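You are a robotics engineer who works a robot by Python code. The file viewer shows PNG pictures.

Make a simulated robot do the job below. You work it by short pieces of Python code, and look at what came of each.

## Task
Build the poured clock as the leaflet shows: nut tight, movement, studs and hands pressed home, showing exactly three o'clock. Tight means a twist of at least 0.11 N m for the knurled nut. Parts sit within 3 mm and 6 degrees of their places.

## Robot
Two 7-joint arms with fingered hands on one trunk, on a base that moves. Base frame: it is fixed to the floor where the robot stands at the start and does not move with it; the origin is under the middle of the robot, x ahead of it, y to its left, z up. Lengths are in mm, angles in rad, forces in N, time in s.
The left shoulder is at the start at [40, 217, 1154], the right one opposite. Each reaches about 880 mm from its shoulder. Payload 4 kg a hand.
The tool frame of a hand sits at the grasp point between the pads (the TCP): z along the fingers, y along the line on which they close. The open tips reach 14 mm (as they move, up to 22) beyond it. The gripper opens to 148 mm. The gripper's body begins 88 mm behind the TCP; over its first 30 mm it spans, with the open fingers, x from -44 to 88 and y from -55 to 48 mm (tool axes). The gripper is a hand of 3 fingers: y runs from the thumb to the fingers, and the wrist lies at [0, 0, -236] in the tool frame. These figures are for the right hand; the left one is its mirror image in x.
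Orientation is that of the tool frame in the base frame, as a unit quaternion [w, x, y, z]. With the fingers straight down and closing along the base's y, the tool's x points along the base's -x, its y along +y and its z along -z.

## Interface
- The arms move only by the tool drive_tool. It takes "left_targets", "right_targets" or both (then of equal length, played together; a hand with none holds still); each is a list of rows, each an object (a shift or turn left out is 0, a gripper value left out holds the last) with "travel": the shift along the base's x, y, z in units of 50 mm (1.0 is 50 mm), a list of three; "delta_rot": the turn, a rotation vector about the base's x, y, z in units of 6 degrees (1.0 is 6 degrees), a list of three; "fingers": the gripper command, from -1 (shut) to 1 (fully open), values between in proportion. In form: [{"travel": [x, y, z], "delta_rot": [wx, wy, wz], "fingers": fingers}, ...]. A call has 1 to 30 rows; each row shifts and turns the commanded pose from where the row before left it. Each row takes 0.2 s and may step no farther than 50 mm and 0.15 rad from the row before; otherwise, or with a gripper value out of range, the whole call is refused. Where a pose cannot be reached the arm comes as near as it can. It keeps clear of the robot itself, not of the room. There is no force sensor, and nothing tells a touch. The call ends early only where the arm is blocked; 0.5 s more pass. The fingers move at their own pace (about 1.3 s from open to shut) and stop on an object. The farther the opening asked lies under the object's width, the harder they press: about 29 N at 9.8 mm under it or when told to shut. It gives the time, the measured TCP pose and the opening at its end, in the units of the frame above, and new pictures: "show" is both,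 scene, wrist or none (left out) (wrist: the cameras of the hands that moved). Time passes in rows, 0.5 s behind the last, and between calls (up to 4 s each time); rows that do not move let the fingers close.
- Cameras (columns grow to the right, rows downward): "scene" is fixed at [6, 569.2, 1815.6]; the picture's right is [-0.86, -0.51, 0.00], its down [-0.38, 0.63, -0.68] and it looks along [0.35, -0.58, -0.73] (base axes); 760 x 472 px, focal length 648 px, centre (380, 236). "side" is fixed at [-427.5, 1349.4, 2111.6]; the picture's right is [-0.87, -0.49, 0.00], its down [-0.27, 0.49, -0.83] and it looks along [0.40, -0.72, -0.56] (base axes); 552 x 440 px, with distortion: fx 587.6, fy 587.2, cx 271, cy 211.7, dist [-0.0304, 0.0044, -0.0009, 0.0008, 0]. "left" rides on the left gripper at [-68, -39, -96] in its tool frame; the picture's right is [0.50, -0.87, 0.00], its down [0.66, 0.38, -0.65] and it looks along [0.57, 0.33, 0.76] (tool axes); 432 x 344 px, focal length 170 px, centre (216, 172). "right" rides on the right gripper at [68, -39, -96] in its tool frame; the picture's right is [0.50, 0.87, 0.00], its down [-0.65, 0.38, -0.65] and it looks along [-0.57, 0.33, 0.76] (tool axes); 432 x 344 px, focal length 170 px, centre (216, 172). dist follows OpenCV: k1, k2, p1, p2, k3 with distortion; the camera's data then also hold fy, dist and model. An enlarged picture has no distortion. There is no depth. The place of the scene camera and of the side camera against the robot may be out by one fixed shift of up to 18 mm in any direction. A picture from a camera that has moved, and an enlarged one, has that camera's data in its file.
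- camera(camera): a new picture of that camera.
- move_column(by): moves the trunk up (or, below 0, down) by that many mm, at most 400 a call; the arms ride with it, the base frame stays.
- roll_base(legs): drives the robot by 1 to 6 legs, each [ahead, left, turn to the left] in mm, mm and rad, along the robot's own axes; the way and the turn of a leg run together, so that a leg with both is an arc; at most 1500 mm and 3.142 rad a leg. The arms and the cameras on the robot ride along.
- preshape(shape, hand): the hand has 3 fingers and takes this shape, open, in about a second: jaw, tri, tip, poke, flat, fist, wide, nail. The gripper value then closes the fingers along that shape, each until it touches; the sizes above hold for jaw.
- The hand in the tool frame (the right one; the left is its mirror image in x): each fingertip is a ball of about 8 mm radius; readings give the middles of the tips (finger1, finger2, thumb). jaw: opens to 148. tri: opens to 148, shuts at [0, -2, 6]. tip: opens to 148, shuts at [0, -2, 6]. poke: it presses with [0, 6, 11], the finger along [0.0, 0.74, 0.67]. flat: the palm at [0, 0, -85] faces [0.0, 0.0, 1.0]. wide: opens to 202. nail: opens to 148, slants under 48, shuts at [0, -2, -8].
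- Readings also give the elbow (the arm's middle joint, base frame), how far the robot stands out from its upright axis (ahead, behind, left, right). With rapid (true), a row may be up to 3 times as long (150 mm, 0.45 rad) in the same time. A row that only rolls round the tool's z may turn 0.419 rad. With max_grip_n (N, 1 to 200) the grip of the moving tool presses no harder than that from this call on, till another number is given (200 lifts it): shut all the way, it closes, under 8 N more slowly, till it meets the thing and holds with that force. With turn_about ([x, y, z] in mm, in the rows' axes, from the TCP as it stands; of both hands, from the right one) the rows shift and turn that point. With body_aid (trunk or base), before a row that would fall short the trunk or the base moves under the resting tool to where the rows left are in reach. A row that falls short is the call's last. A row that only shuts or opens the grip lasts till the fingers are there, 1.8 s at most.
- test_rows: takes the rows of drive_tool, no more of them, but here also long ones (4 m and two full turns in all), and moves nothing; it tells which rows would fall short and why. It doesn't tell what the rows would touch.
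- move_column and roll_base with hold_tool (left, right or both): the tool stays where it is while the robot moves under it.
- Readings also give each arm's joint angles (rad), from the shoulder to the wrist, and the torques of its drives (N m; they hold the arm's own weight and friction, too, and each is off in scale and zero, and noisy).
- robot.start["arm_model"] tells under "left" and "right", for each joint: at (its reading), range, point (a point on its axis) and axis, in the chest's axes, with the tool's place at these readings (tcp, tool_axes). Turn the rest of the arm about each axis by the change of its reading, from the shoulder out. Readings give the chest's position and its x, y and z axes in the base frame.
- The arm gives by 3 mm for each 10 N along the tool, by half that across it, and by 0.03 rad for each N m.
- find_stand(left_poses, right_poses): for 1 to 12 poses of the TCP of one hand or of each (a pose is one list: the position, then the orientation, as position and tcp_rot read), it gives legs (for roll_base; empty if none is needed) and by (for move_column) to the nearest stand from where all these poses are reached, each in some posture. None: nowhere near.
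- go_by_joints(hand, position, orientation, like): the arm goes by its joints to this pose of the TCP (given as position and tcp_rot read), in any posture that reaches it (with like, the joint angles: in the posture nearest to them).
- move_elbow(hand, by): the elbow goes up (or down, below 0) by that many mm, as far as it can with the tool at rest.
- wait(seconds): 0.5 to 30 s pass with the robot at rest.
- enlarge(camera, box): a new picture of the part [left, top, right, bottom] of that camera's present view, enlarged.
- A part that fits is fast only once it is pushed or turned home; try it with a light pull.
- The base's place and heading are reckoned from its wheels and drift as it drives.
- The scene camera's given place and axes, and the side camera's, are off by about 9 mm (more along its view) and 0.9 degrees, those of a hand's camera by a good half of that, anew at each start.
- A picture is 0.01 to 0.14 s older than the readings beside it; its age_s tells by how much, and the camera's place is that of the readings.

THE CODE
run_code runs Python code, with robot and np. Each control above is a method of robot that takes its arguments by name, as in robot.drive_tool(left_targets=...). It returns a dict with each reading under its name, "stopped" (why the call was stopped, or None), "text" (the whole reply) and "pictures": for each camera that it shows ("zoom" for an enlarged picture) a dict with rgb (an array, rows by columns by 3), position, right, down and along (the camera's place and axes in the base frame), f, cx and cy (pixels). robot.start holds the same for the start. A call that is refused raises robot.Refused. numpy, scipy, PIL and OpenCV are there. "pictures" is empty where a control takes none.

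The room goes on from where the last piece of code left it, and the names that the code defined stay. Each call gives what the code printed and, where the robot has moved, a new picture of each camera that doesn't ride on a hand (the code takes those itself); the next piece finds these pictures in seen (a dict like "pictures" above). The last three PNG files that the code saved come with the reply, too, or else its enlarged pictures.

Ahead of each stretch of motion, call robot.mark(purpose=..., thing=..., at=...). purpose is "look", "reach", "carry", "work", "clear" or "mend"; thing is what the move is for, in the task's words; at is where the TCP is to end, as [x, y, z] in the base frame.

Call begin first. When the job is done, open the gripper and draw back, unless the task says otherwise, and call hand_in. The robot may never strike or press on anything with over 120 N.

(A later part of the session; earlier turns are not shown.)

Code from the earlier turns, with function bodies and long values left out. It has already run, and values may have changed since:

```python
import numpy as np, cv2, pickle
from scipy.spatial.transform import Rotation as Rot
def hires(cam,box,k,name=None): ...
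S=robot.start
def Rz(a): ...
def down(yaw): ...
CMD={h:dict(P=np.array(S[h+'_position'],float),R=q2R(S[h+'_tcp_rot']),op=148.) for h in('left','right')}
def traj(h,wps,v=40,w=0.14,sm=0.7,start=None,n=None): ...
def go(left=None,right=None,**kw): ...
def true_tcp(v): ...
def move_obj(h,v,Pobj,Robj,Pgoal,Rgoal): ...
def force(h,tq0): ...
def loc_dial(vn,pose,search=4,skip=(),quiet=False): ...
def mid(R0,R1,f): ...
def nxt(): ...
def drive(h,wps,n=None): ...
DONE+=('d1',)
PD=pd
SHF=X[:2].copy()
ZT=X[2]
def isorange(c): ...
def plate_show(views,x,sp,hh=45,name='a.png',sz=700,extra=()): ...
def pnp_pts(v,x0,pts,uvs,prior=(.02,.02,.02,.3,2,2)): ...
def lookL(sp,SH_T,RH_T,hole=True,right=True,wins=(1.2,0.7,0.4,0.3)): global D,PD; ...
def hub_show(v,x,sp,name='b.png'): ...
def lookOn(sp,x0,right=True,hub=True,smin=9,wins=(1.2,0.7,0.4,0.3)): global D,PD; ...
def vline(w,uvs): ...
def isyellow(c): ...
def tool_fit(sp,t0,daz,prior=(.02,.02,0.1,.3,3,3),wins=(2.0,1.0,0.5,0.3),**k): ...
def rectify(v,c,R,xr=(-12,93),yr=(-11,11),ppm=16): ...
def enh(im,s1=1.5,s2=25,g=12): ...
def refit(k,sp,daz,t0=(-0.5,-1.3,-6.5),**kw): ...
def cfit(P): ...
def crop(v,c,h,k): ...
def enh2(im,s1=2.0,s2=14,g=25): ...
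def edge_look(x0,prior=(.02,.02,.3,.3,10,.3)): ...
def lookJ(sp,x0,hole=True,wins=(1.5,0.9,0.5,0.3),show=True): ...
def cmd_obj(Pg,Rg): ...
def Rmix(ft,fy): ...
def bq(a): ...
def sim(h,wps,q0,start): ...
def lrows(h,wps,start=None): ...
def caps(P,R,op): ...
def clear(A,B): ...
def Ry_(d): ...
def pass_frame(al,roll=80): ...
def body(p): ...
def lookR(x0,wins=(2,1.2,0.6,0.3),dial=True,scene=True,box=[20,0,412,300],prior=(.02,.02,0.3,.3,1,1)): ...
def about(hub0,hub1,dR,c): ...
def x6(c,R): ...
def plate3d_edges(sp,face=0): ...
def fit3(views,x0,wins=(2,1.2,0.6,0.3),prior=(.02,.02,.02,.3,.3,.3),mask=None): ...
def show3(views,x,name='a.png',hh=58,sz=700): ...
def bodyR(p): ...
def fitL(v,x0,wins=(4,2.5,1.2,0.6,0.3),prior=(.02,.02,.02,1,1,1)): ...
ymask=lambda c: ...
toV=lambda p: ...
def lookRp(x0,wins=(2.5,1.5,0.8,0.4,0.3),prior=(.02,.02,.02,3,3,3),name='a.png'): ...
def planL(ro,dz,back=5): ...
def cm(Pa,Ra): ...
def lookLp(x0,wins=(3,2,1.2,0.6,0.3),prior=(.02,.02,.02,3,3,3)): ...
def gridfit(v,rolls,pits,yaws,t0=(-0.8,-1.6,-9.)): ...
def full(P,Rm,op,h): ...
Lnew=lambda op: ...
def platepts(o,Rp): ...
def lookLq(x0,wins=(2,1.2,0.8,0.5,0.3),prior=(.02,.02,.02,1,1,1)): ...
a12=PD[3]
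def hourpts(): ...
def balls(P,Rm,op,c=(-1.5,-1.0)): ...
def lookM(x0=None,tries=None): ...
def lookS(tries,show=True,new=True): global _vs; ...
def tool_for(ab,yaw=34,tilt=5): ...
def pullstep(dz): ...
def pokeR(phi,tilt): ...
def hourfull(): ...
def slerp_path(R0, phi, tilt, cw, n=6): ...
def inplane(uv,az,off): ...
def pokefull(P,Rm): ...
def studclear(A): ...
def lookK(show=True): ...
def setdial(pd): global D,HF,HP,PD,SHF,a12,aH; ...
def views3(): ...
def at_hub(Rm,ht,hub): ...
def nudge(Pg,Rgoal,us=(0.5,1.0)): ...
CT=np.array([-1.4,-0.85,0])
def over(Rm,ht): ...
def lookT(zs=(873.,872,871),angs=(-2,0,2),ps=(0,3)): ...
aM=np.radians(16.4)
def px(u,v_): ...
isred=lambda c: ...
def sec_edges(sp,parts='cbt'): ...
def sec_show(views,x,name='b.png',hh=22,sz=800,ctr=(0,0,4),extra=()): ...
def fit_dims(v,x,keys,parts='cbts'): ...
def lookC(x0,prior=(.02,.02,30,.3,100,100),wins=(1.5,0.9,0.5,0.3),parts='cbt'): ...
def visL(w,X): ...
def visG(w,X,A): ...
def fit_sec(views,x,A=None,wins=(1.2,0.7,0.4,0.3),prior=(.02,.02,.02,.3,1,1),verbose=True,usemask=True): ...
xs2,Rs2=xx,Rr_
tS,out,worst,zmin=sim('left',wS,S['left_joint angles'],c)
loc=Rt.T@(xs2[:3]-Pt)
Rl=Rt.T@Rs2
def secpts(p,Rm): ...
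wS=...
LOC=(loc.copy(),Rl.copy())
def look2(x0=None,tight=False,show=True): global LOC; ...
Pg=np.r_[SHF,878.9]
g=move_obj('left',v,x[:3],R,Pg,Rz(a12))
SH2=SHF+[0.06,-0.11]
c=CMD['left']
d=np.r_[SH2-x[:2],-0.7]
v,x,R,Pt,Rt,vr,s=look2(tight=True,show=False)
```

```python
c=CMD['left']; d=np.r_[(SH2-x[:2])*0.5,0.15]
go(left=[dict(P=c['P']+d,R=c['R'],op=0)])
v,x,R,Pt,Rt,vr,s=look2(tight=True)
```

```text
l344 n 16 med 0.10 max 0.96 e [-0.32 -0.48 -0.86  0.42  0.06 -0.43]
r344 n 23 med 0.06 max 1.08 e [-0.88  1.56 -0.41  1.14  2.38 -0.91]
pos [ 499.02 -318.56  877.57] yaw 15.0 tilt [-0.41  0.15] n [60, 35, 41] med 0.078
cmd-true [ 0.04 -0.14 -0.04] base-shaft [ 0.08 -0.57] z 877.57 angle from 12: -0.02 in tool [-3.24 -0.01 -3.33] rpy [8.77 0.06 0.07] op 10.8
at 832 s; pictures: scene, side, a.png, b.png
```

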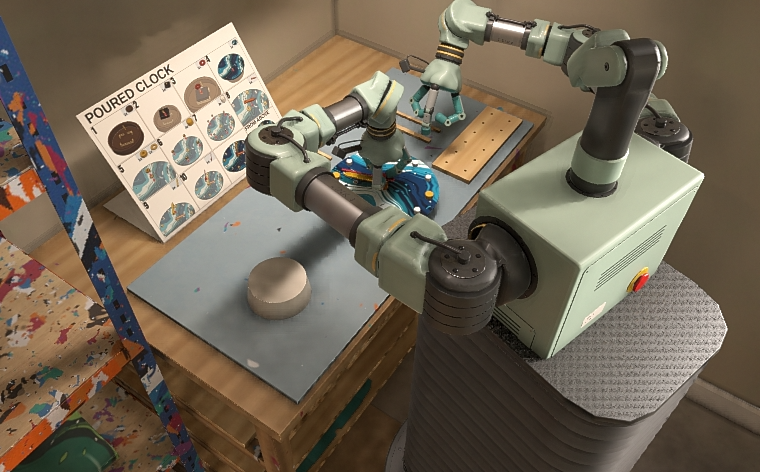

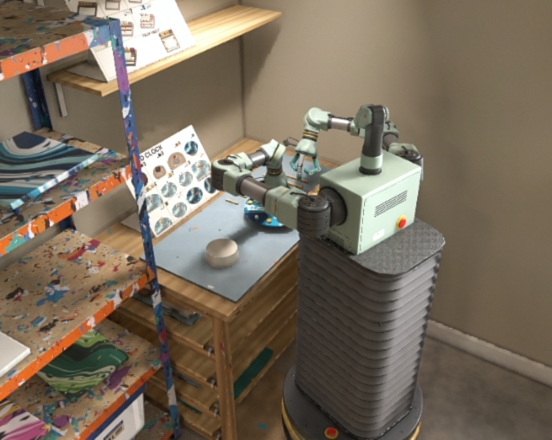

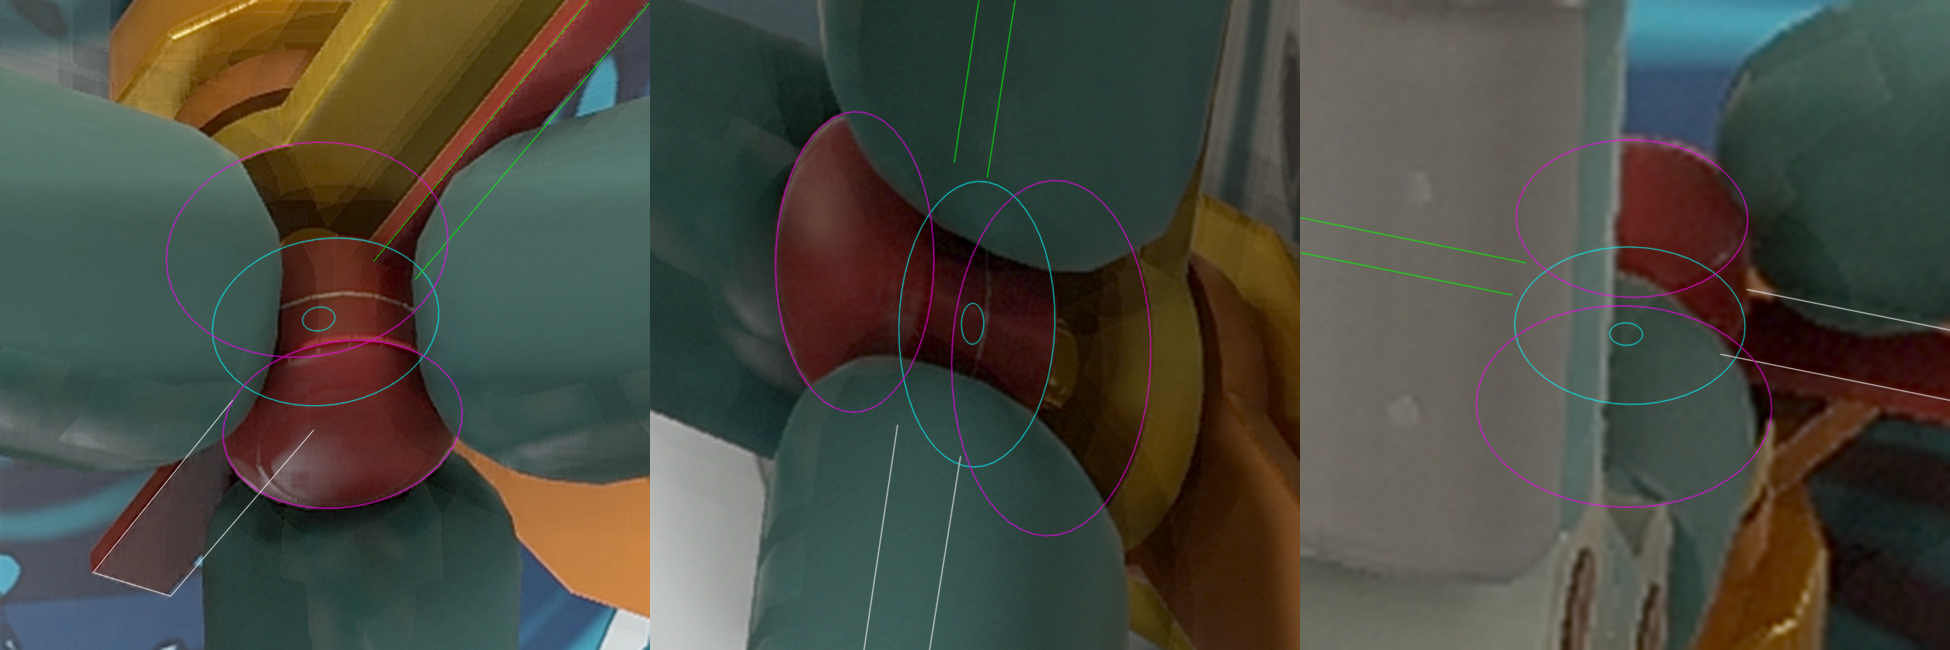

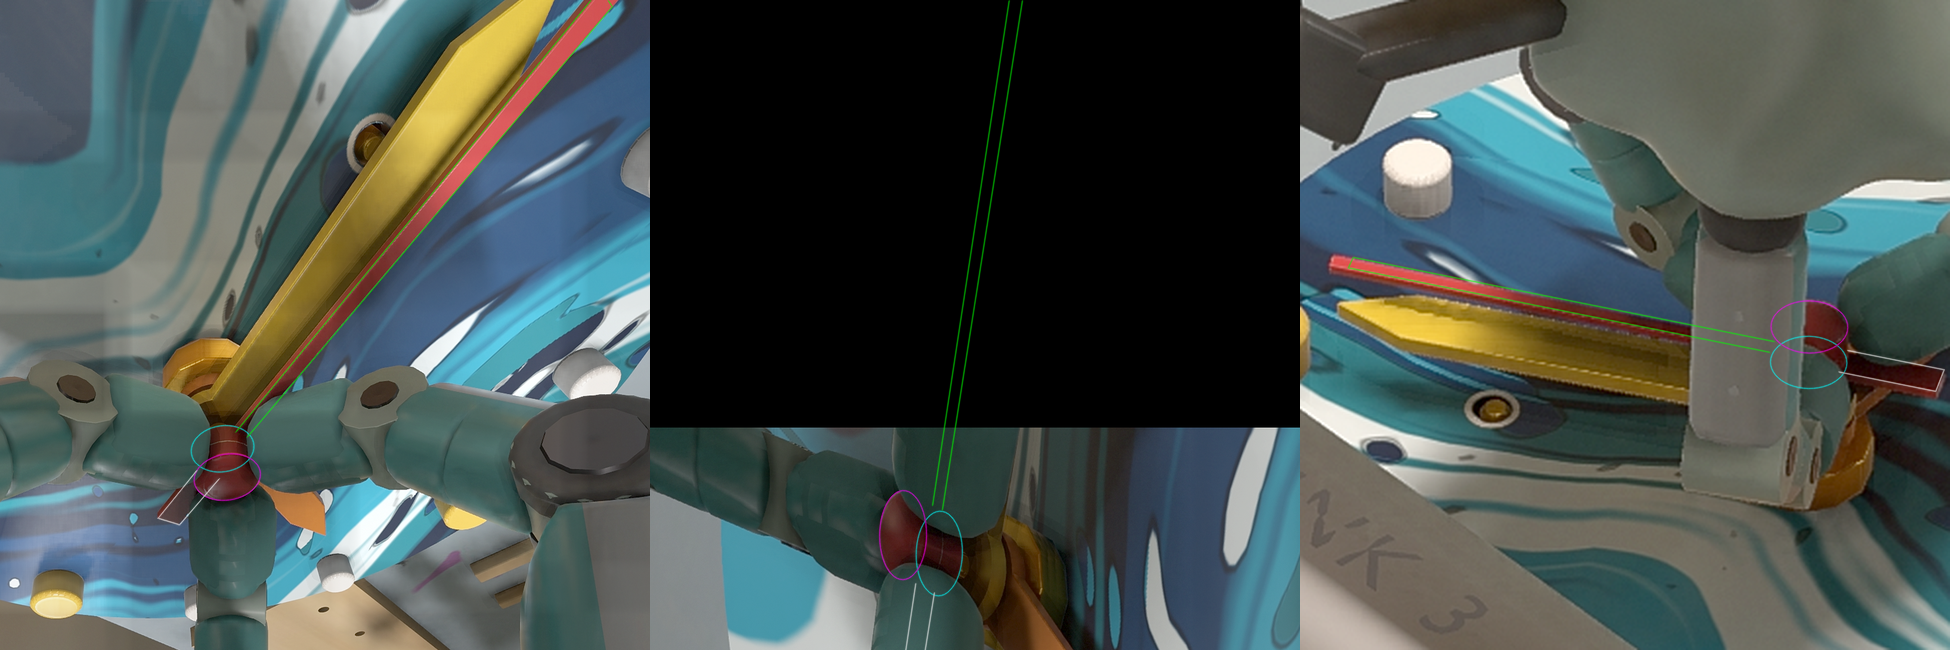

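```python
c=CMD['left']; tq0=np.array(S['left_joint torques']); d=np.r_[0,0.28,0]
robot.mark(purpose='work',thing='second hand',at=(c['P']-[0,0,5]).tolist())
go(left=[dict(P=c['P']+d-[0,0,z_],R=c['R'],op=0) for z_ in (0.4,1.2,2.1)])
print(force('left',tq0))
v,x,R,Pt,Rt,vr,s=look2(tight=True)
```

```text
[ 0.05 -2.6  -1.75]
l345 n 16 med 0.07 max 0.41 e [ 0.6  -1.26 -0.54  1.57 -0.75 -2.26]
r345 n 23 med 0.05 max 1.05 e [-0.63  1.79 -0.45  0.31  3.67 -0.3 ]
pos [ 499.6  -318.12  874.67] yaw 15.0 tilt [-0.43 -0.02] n [54, 32, 37] med 0.065
cmd-true [-0.5  -0.28  0.77] base-shaft [ 0.65 -0.13] z 874.67 angle from 12: -0.08 in tool [-3.27 -0.04 -3.35] rpy [ 8.71 -0.15  0.14] op 10.8
at 833 s; pictures: scene, side, a.png, b.png
```

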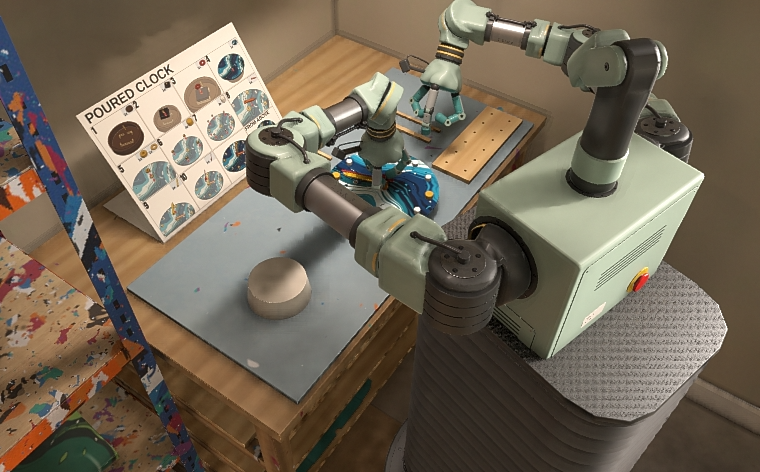

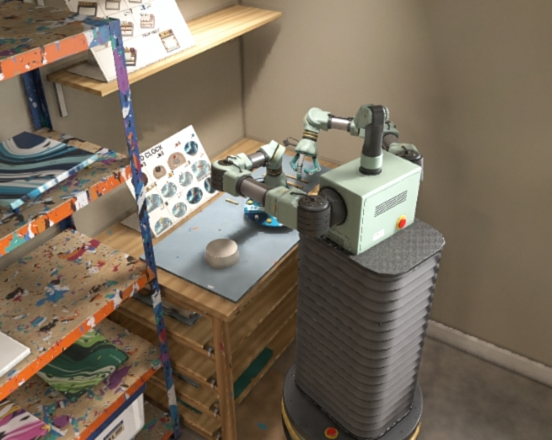

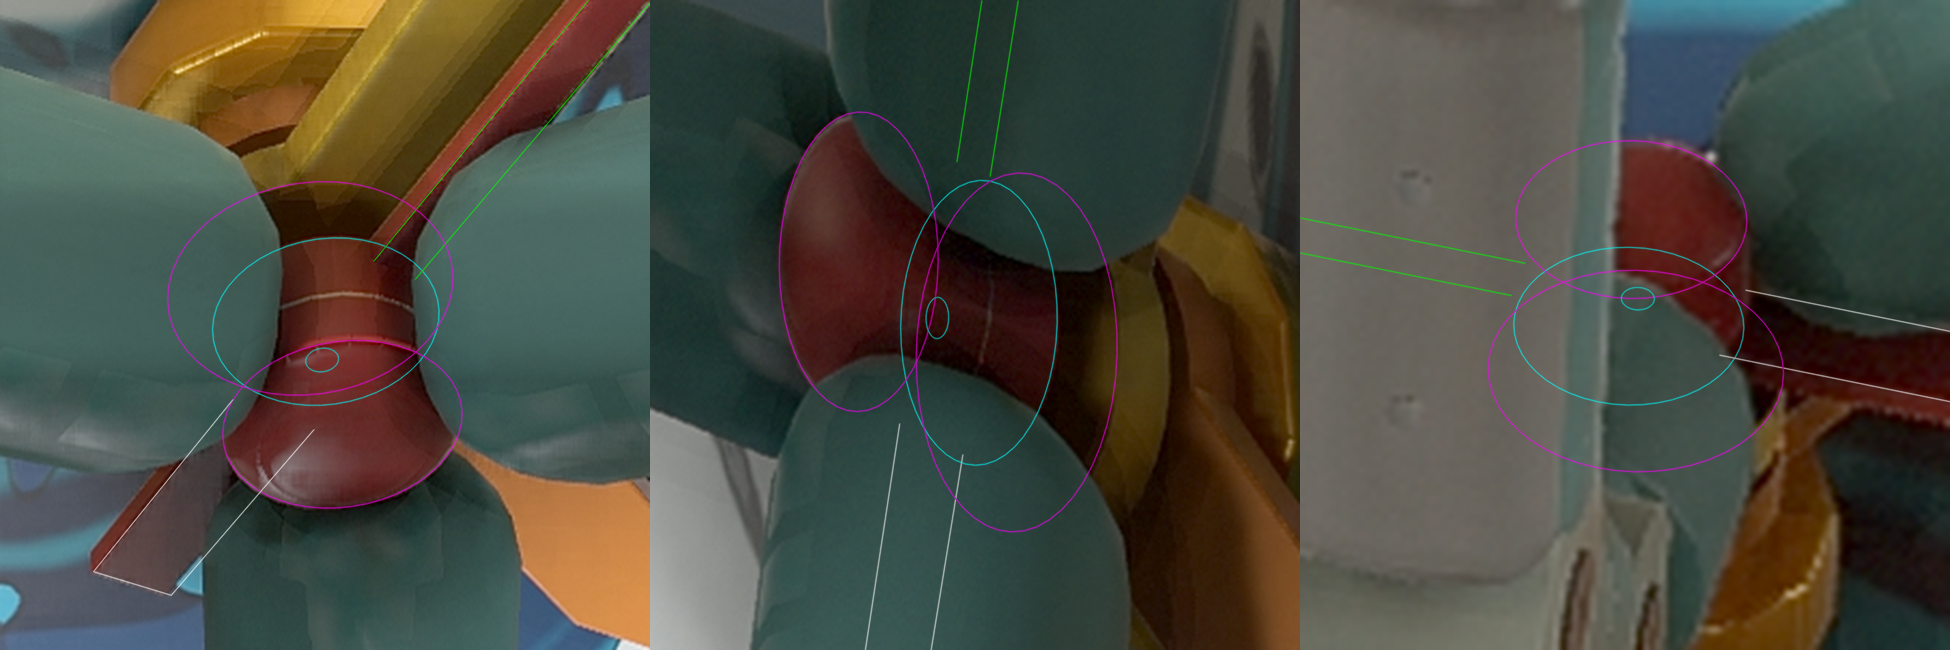

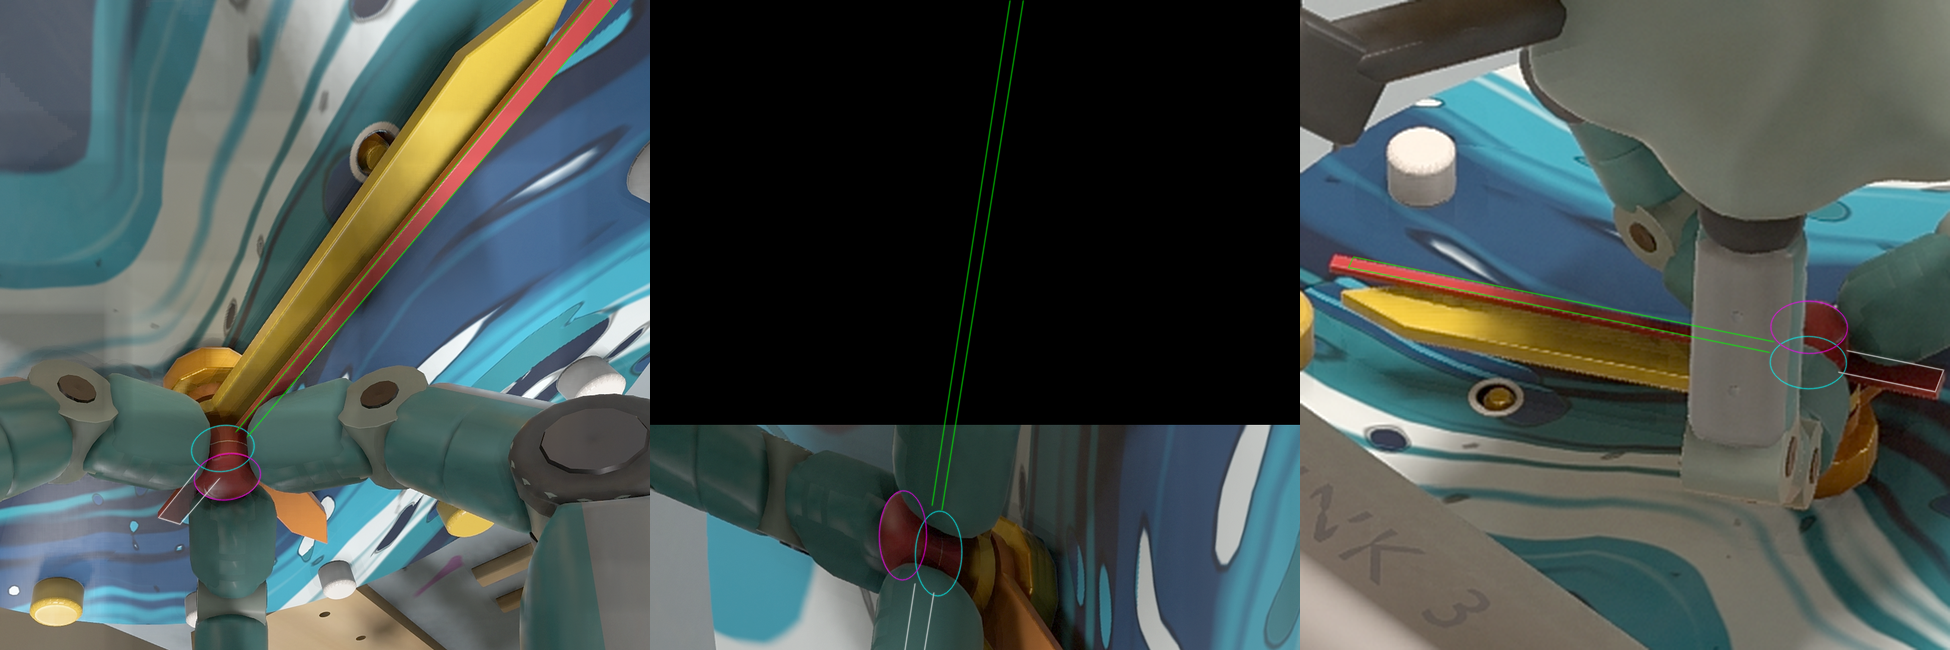

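```python
def minpts():
    X=[]
    for xx in np.arange(0,40,0.5):
        for yy in np.arange(-6,6.1,0.5): X.append([xx,yy,0])
    for a in np.arange(0,360,4): X.append([9*np.cos(np.radians(a)),9*np.sin(np.radians(a)),0])
    X=np.array(X)@Rz(aM).T+np.r_[SHF,871.4]; return X,np.zeros(len(X))
MP=minpts(); print('finger-minute now',clear(balls(Pt,Rt,10.8),MP),balls(Pt,Rt,10.8)[0][:,2])
c=CMD['left']; tq0=np.array(S['left_joint torques']); d=np.r_[-0.35,0,0]
go(left=[dict(P=c['P']+d-[0,0,z_],R=c['R'],op=0) for z_ in (0.7,1.7,2.7,3.4)])
print(force('left',tq0))
v,x,R,Pt,Rt,vr,s=look2(); print('finger-minute',clear(balls(Pt,Rt,10.8),MP))
```

```text
finger-minute now 1.2587414938296728 [883.45 880.12 883.17]
[-0.39  2.94  5.68]
l346 n 16 med 0.05 max 0.39 e [ 1.48 -2.34  0.13  0.7   0.34 -2.22]
r346 n 22 med 0.04 max 1.06 e [-0.9   1.52 -0.38  0.98  2.74 -0.94]
pos [ 498.92 -318.35  873.43] yaw 14.9 tilt [ 0.94 -0.31] n [55, 31, 40] med 0.070
cmd-true [ 0.    0.05 -1.09] base-shaft [-0.03 -0.36] z 873.43 angle from 12: 0.02 in tool [-3.36 -0.22 -3.66] rpy [10.   -0.73 -0.08] op 10.8
finger-minute -0.2031112182609478
at 834 s; pictures: scene, side, a.png, b.png
```

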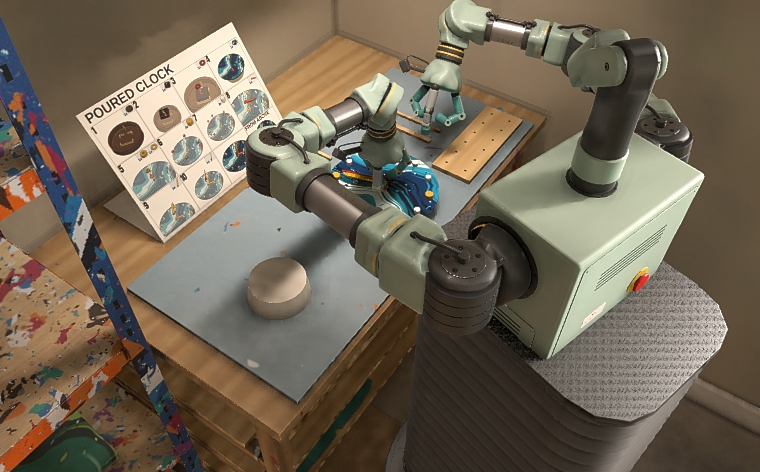

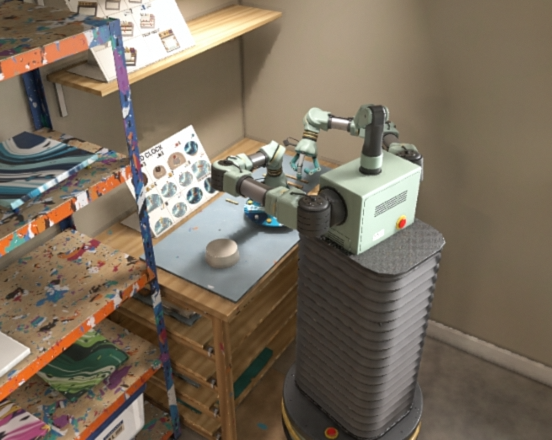

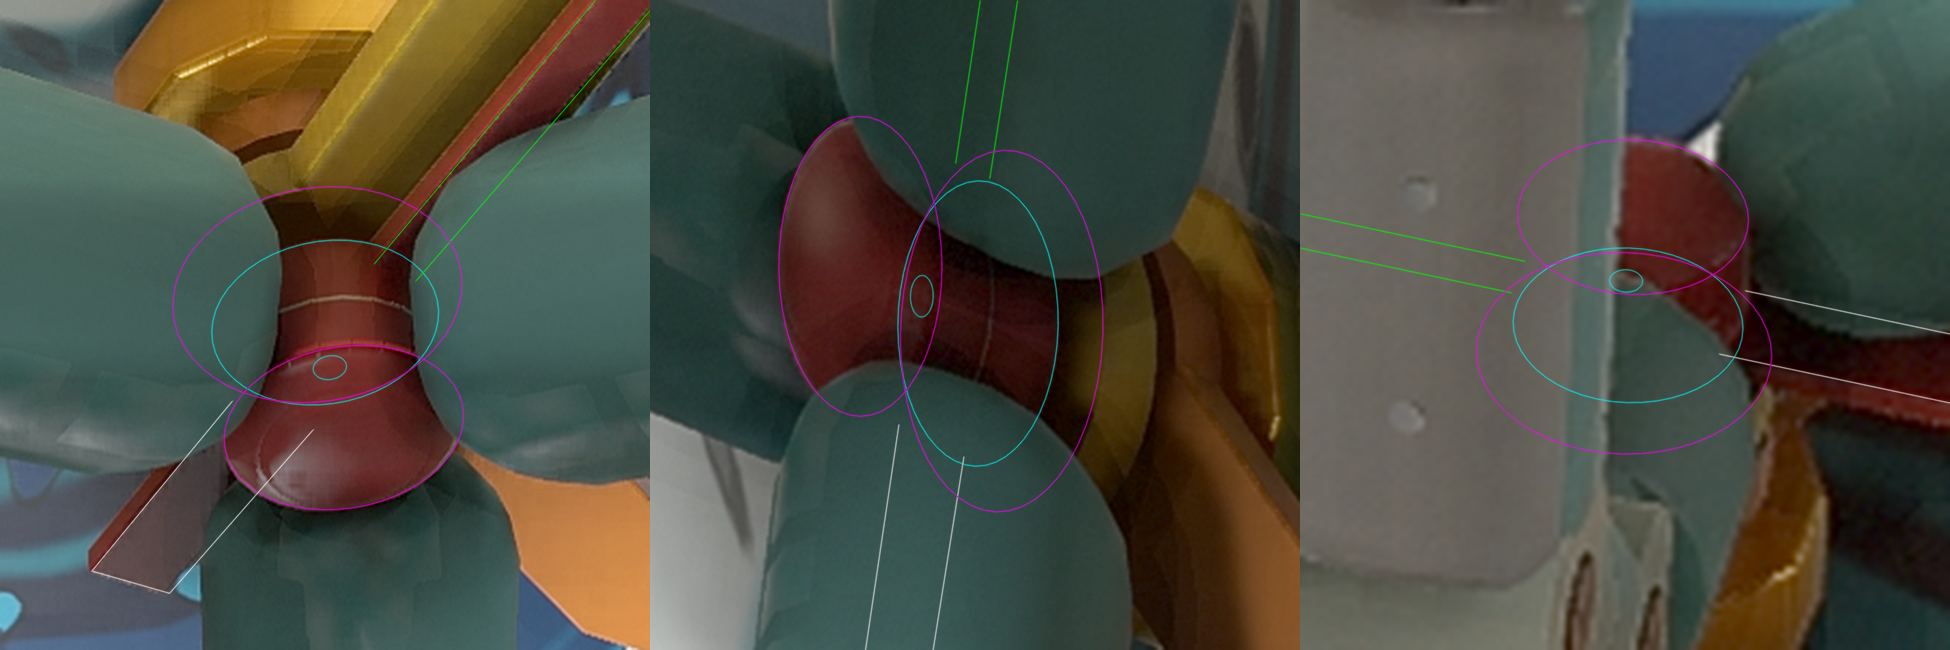

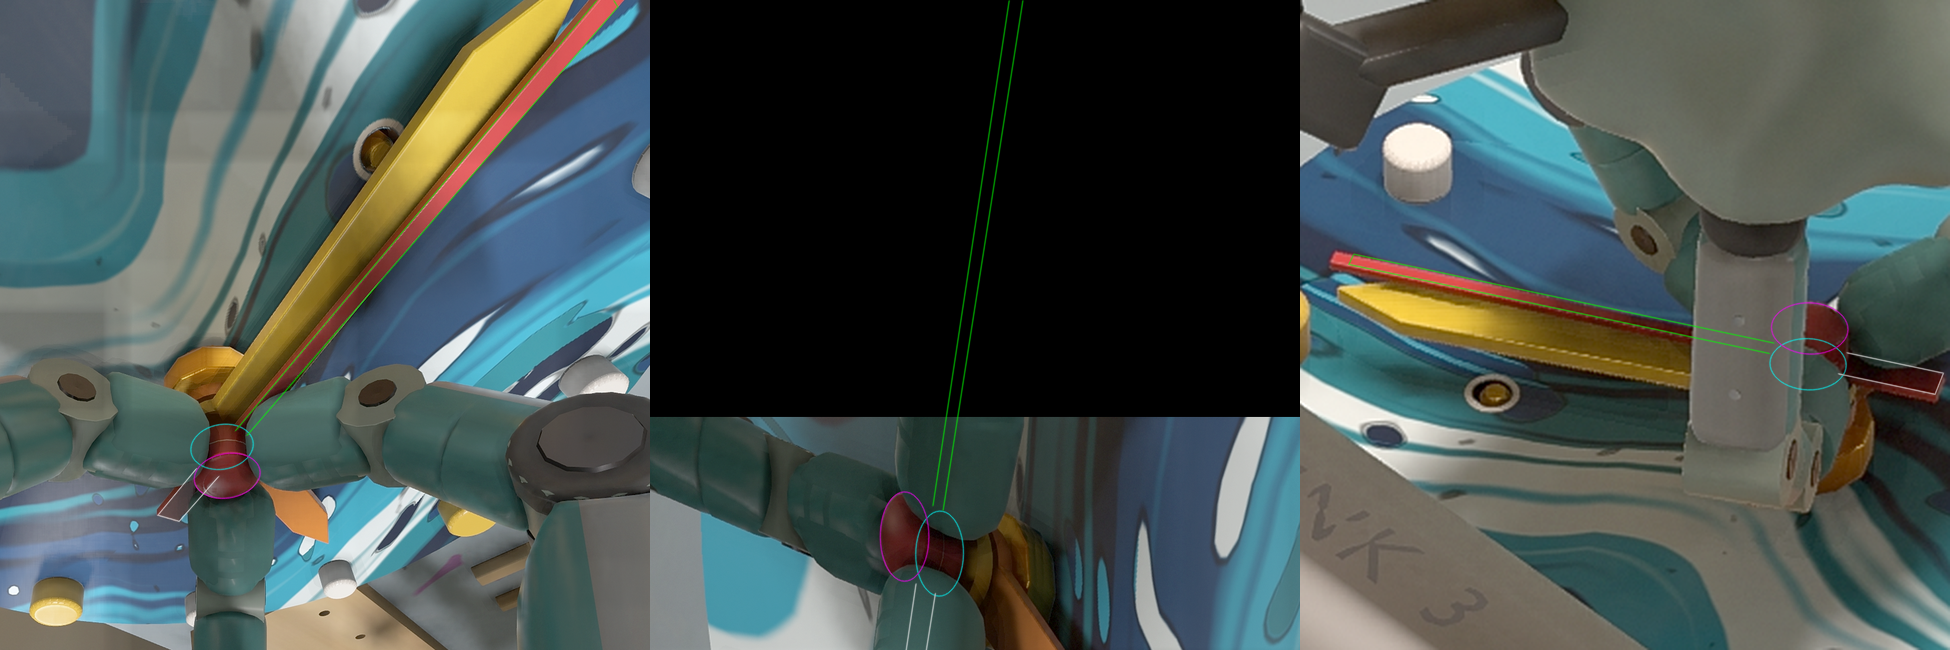

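```python
c=CMD['left']
go(left=[dict(P=c['P']-[0,0,z_],R=c['R'],op=0) for z_ in (1.0,2.0,2.7,2.7)])
print(force('left',tq0))
v,x,R,Pt,Rt,vr,s=look2(); print('finger-minute',clear(balls(Pt,Rt,10.8),MP))
```

```text
[-0.07  3.5   8.51]
l347 n 17 med 0.06 max 0.47 e [ 0.14 -1.   -0.16  0.72  0.41 -1.89]
r347 n 22 med 0.03 max 1.07 e [-0.85  1.58 -0.31  0.69  2.81 -1.01]
pos [ 499.23 -318.17  872.99] yaw 15.0 tilt [ 0.31 -0.46] n [44, 33, 46] med 0.068
cmd-true [ 0.02 -0.42 -2.44] base-shaft [ 0.28 -0.17] z 872.99 angle from 12: -0.02 in tool [-3.01 -0.66 -4.5 ] rpy [ 9.4  -0.71 -0.03] op 11.3
finger-minute -1.213547957239581
at 835 s; pictures: scene, side, a.png, b.png
```

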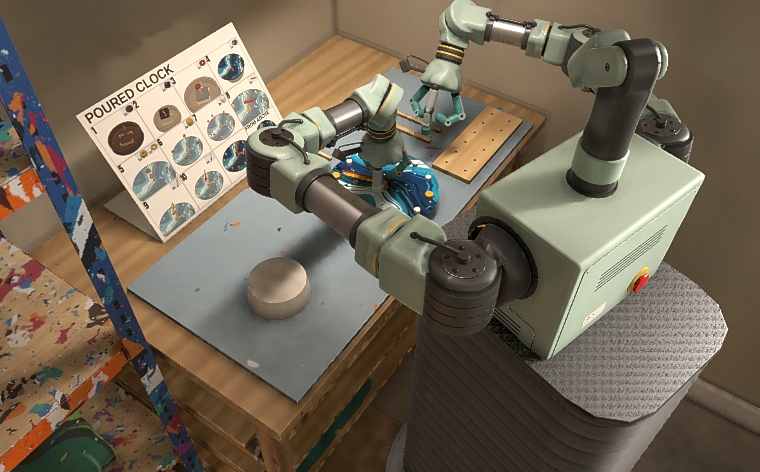

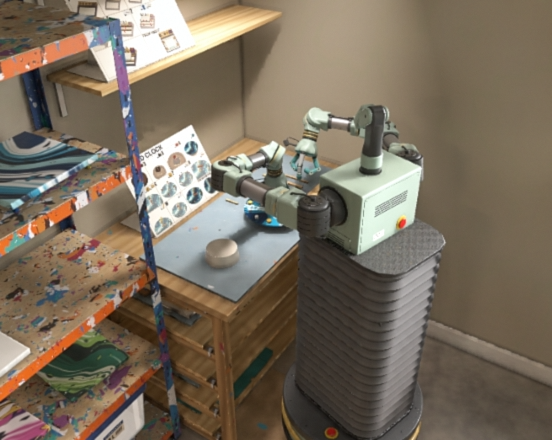

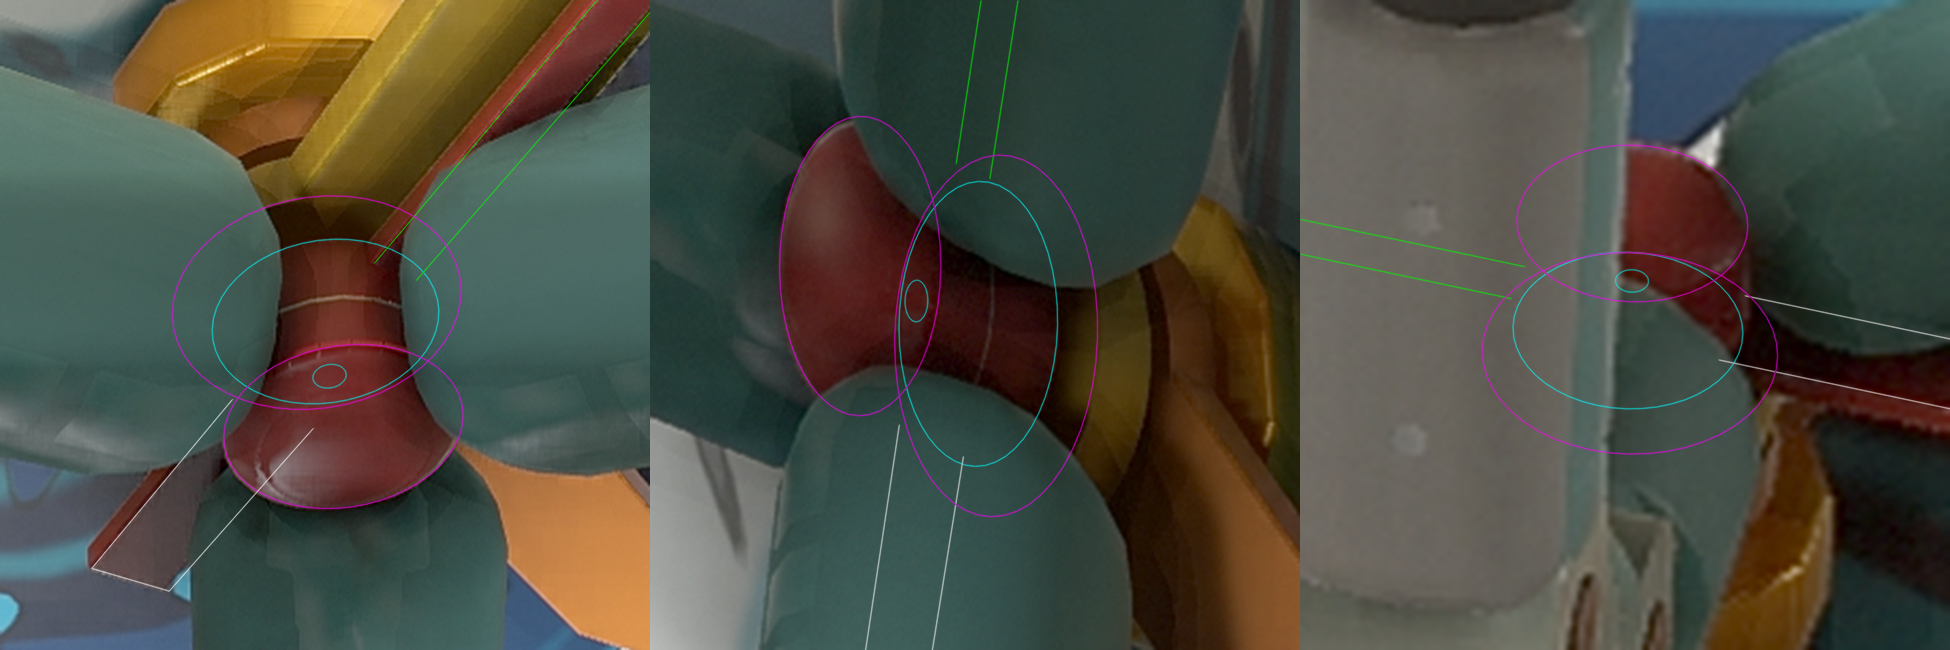

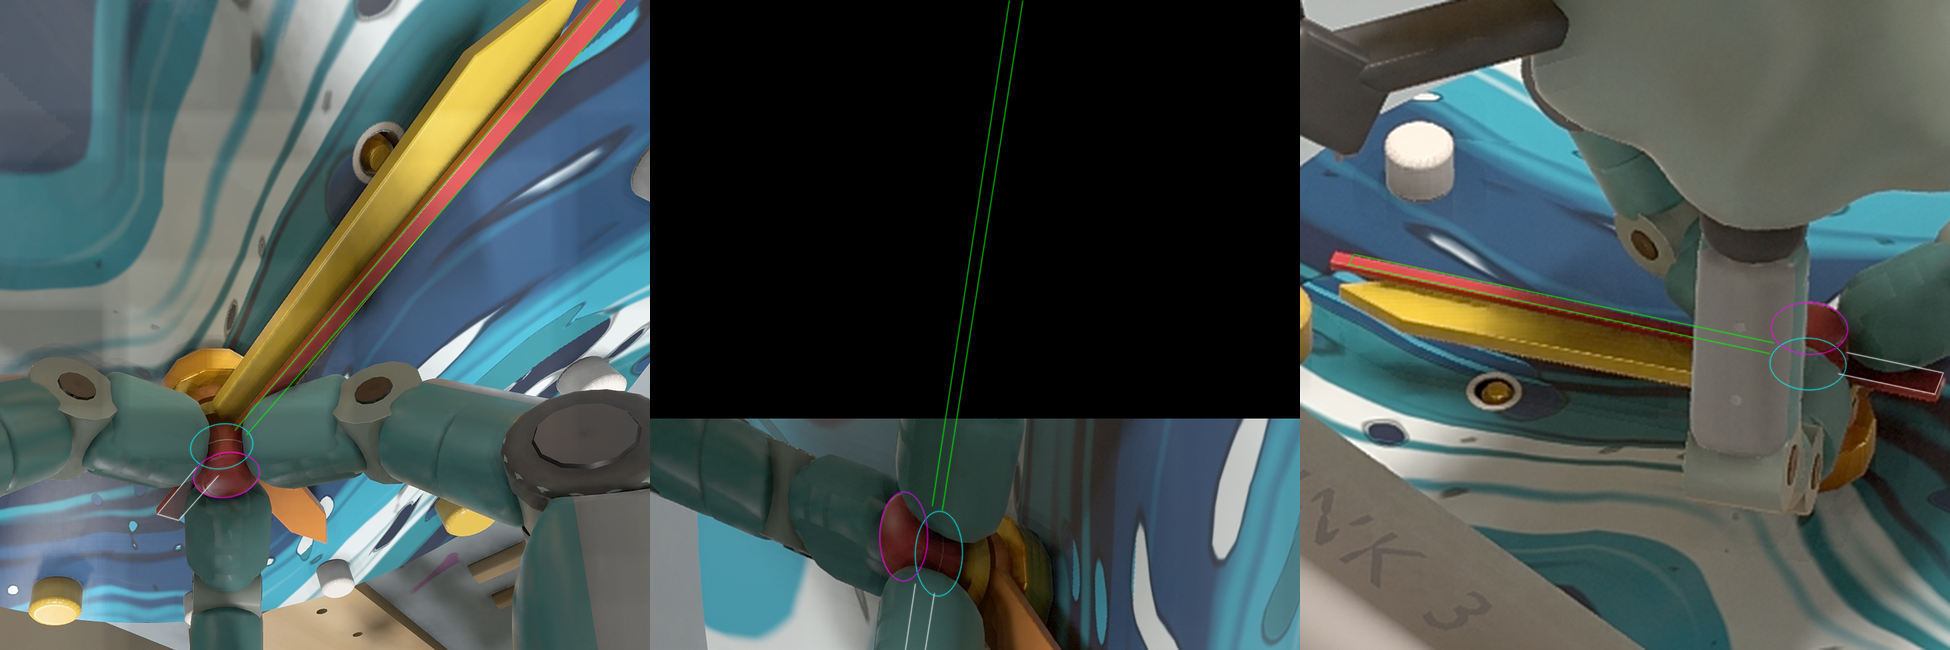

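```python
v,x,R,Pt,Rt,vr,s=look2(tight=True)
print(force('left',tq0), Pt)
```

```text
l348 n 17 med 0.06 max 0.48 e [ 0.12 -1.   -0.15  0.76  0.34 -1.85]
r348 n 22 med 0.04 max 1.06 e [-0.81  1.58 -0.34  0.78  2.92 -0.86]
pos [ 499.22 -318.13  872.96] yaw 15.0 tilt [ 1.14 -0.27] n [45, 34, 47] med 0.061
cmd-true [ 0.03 -0.42 -2.44] base-shaft [ 0.27 -0.14] z 872.96 angle from 12: -0.01 in tool [-3.05 -0.64 -4.48] rpy [10.24 -0.73 -0.05] op 11.3
[-0.07  3.5   8.51] [ 498.11 -321.65  868.94]
at 835 s; pictures: a.png, b.png
```

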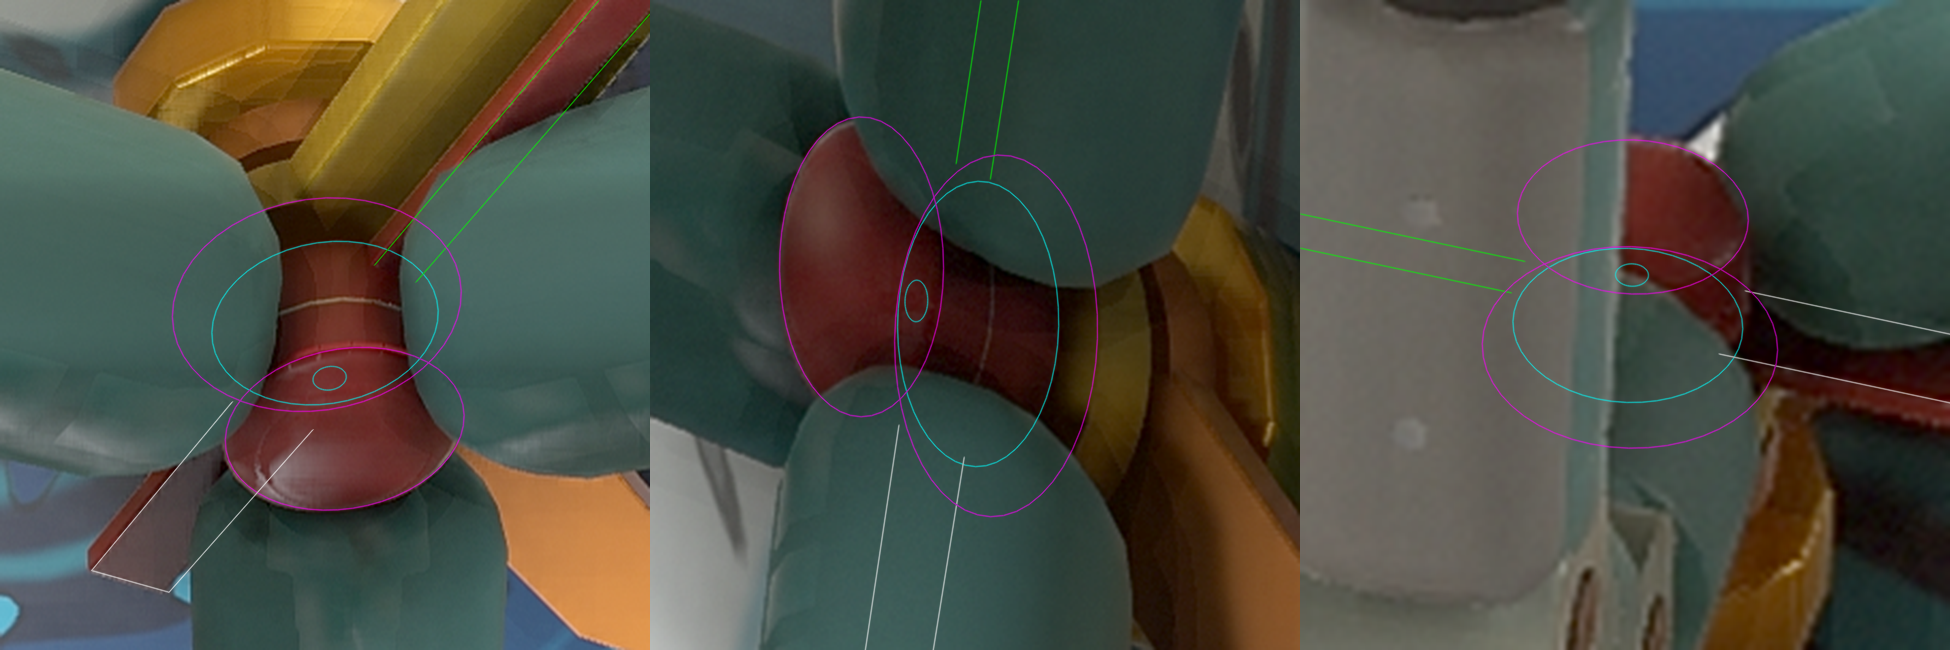

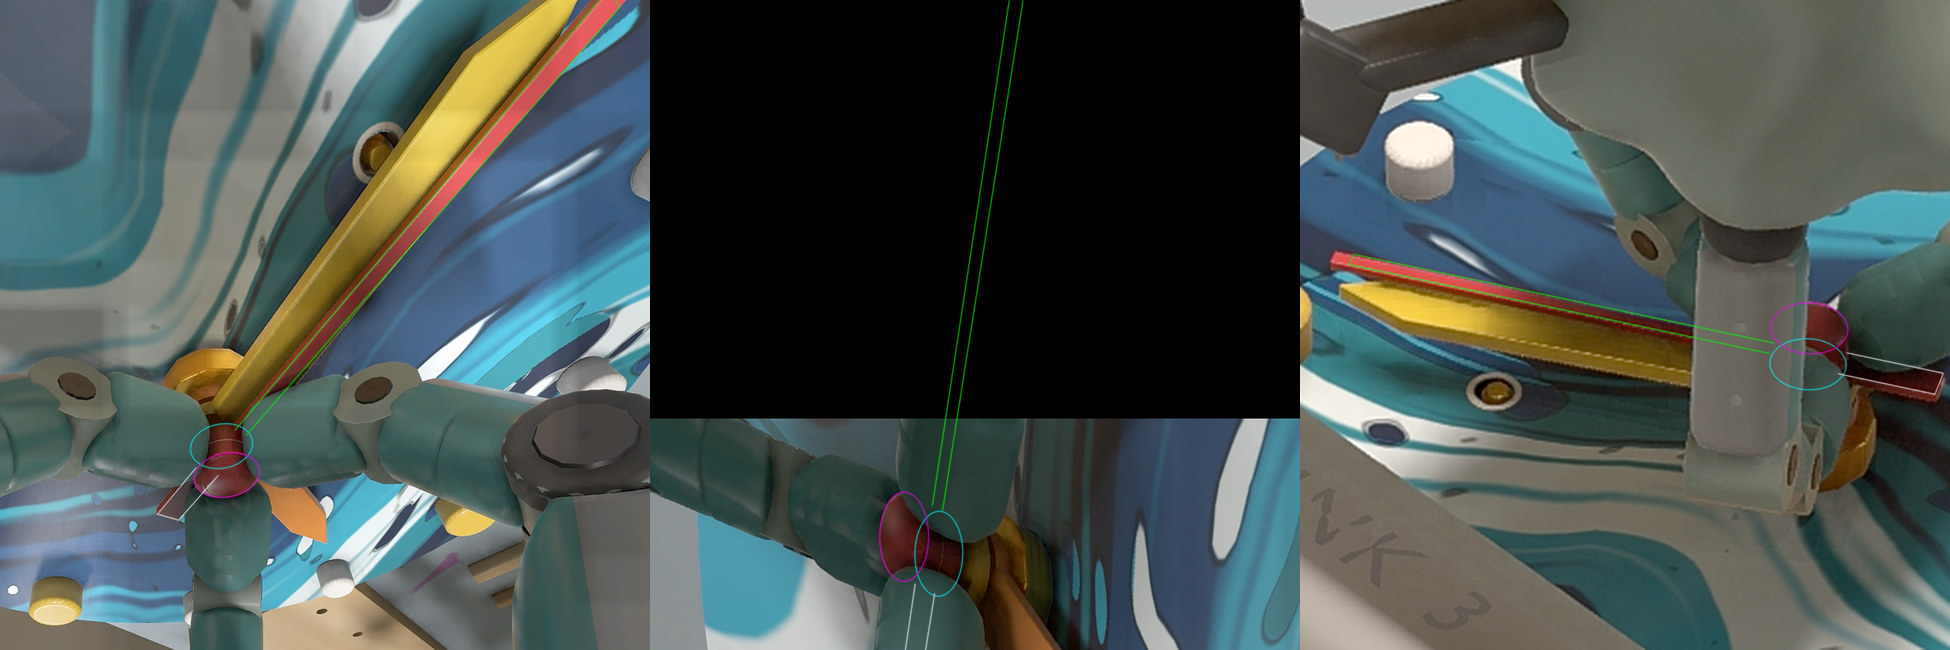

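```python
P0=CMD['left']['P'].copy(); R0=CMD['left']['R'].copy()
robot.mark(purpose='work',thing='second hand',at=(P0+[0,0,4.6]).tolist())
r=drive('left',[dict(P=P0+[0,0,dz],R=R0,op=0) for dz in (1.6,3.2,4.6)],n=4)
print(force('left',tq0))
v,x,R,Pt,Rt,vr,s=look2(tight=False)
print(Pt)
```

```text
[-0.16  0.61 -0.92]
l349 n 17 med 0.05 max 0.49 e [ 0.19 -1.77 -0.12  0.45 -0.8  -1.86]
r349 n 22 med 0.03 max 1.05 e [-0.88  1.56 -0.43  1.    2.89 -0.92]
pos [ 499.17 -318.15  872.99] yaw 14.9 tilt [ 0.72 -0.32] n [52, 29, 46] med 0.066
cmd-true [ 0.09 -0.47  1.62] base-shaft [ 0.22 -0.16] z 872.99 angle from 12: 0.10 in tool [-3.07 -0.63 -3.96] rpy [ 9.67 -0.71 -0.15] op 10.2
[ 498.05 -321.6   869.48]
at 836 s; pictures: scene, side, a.png, b.png
```

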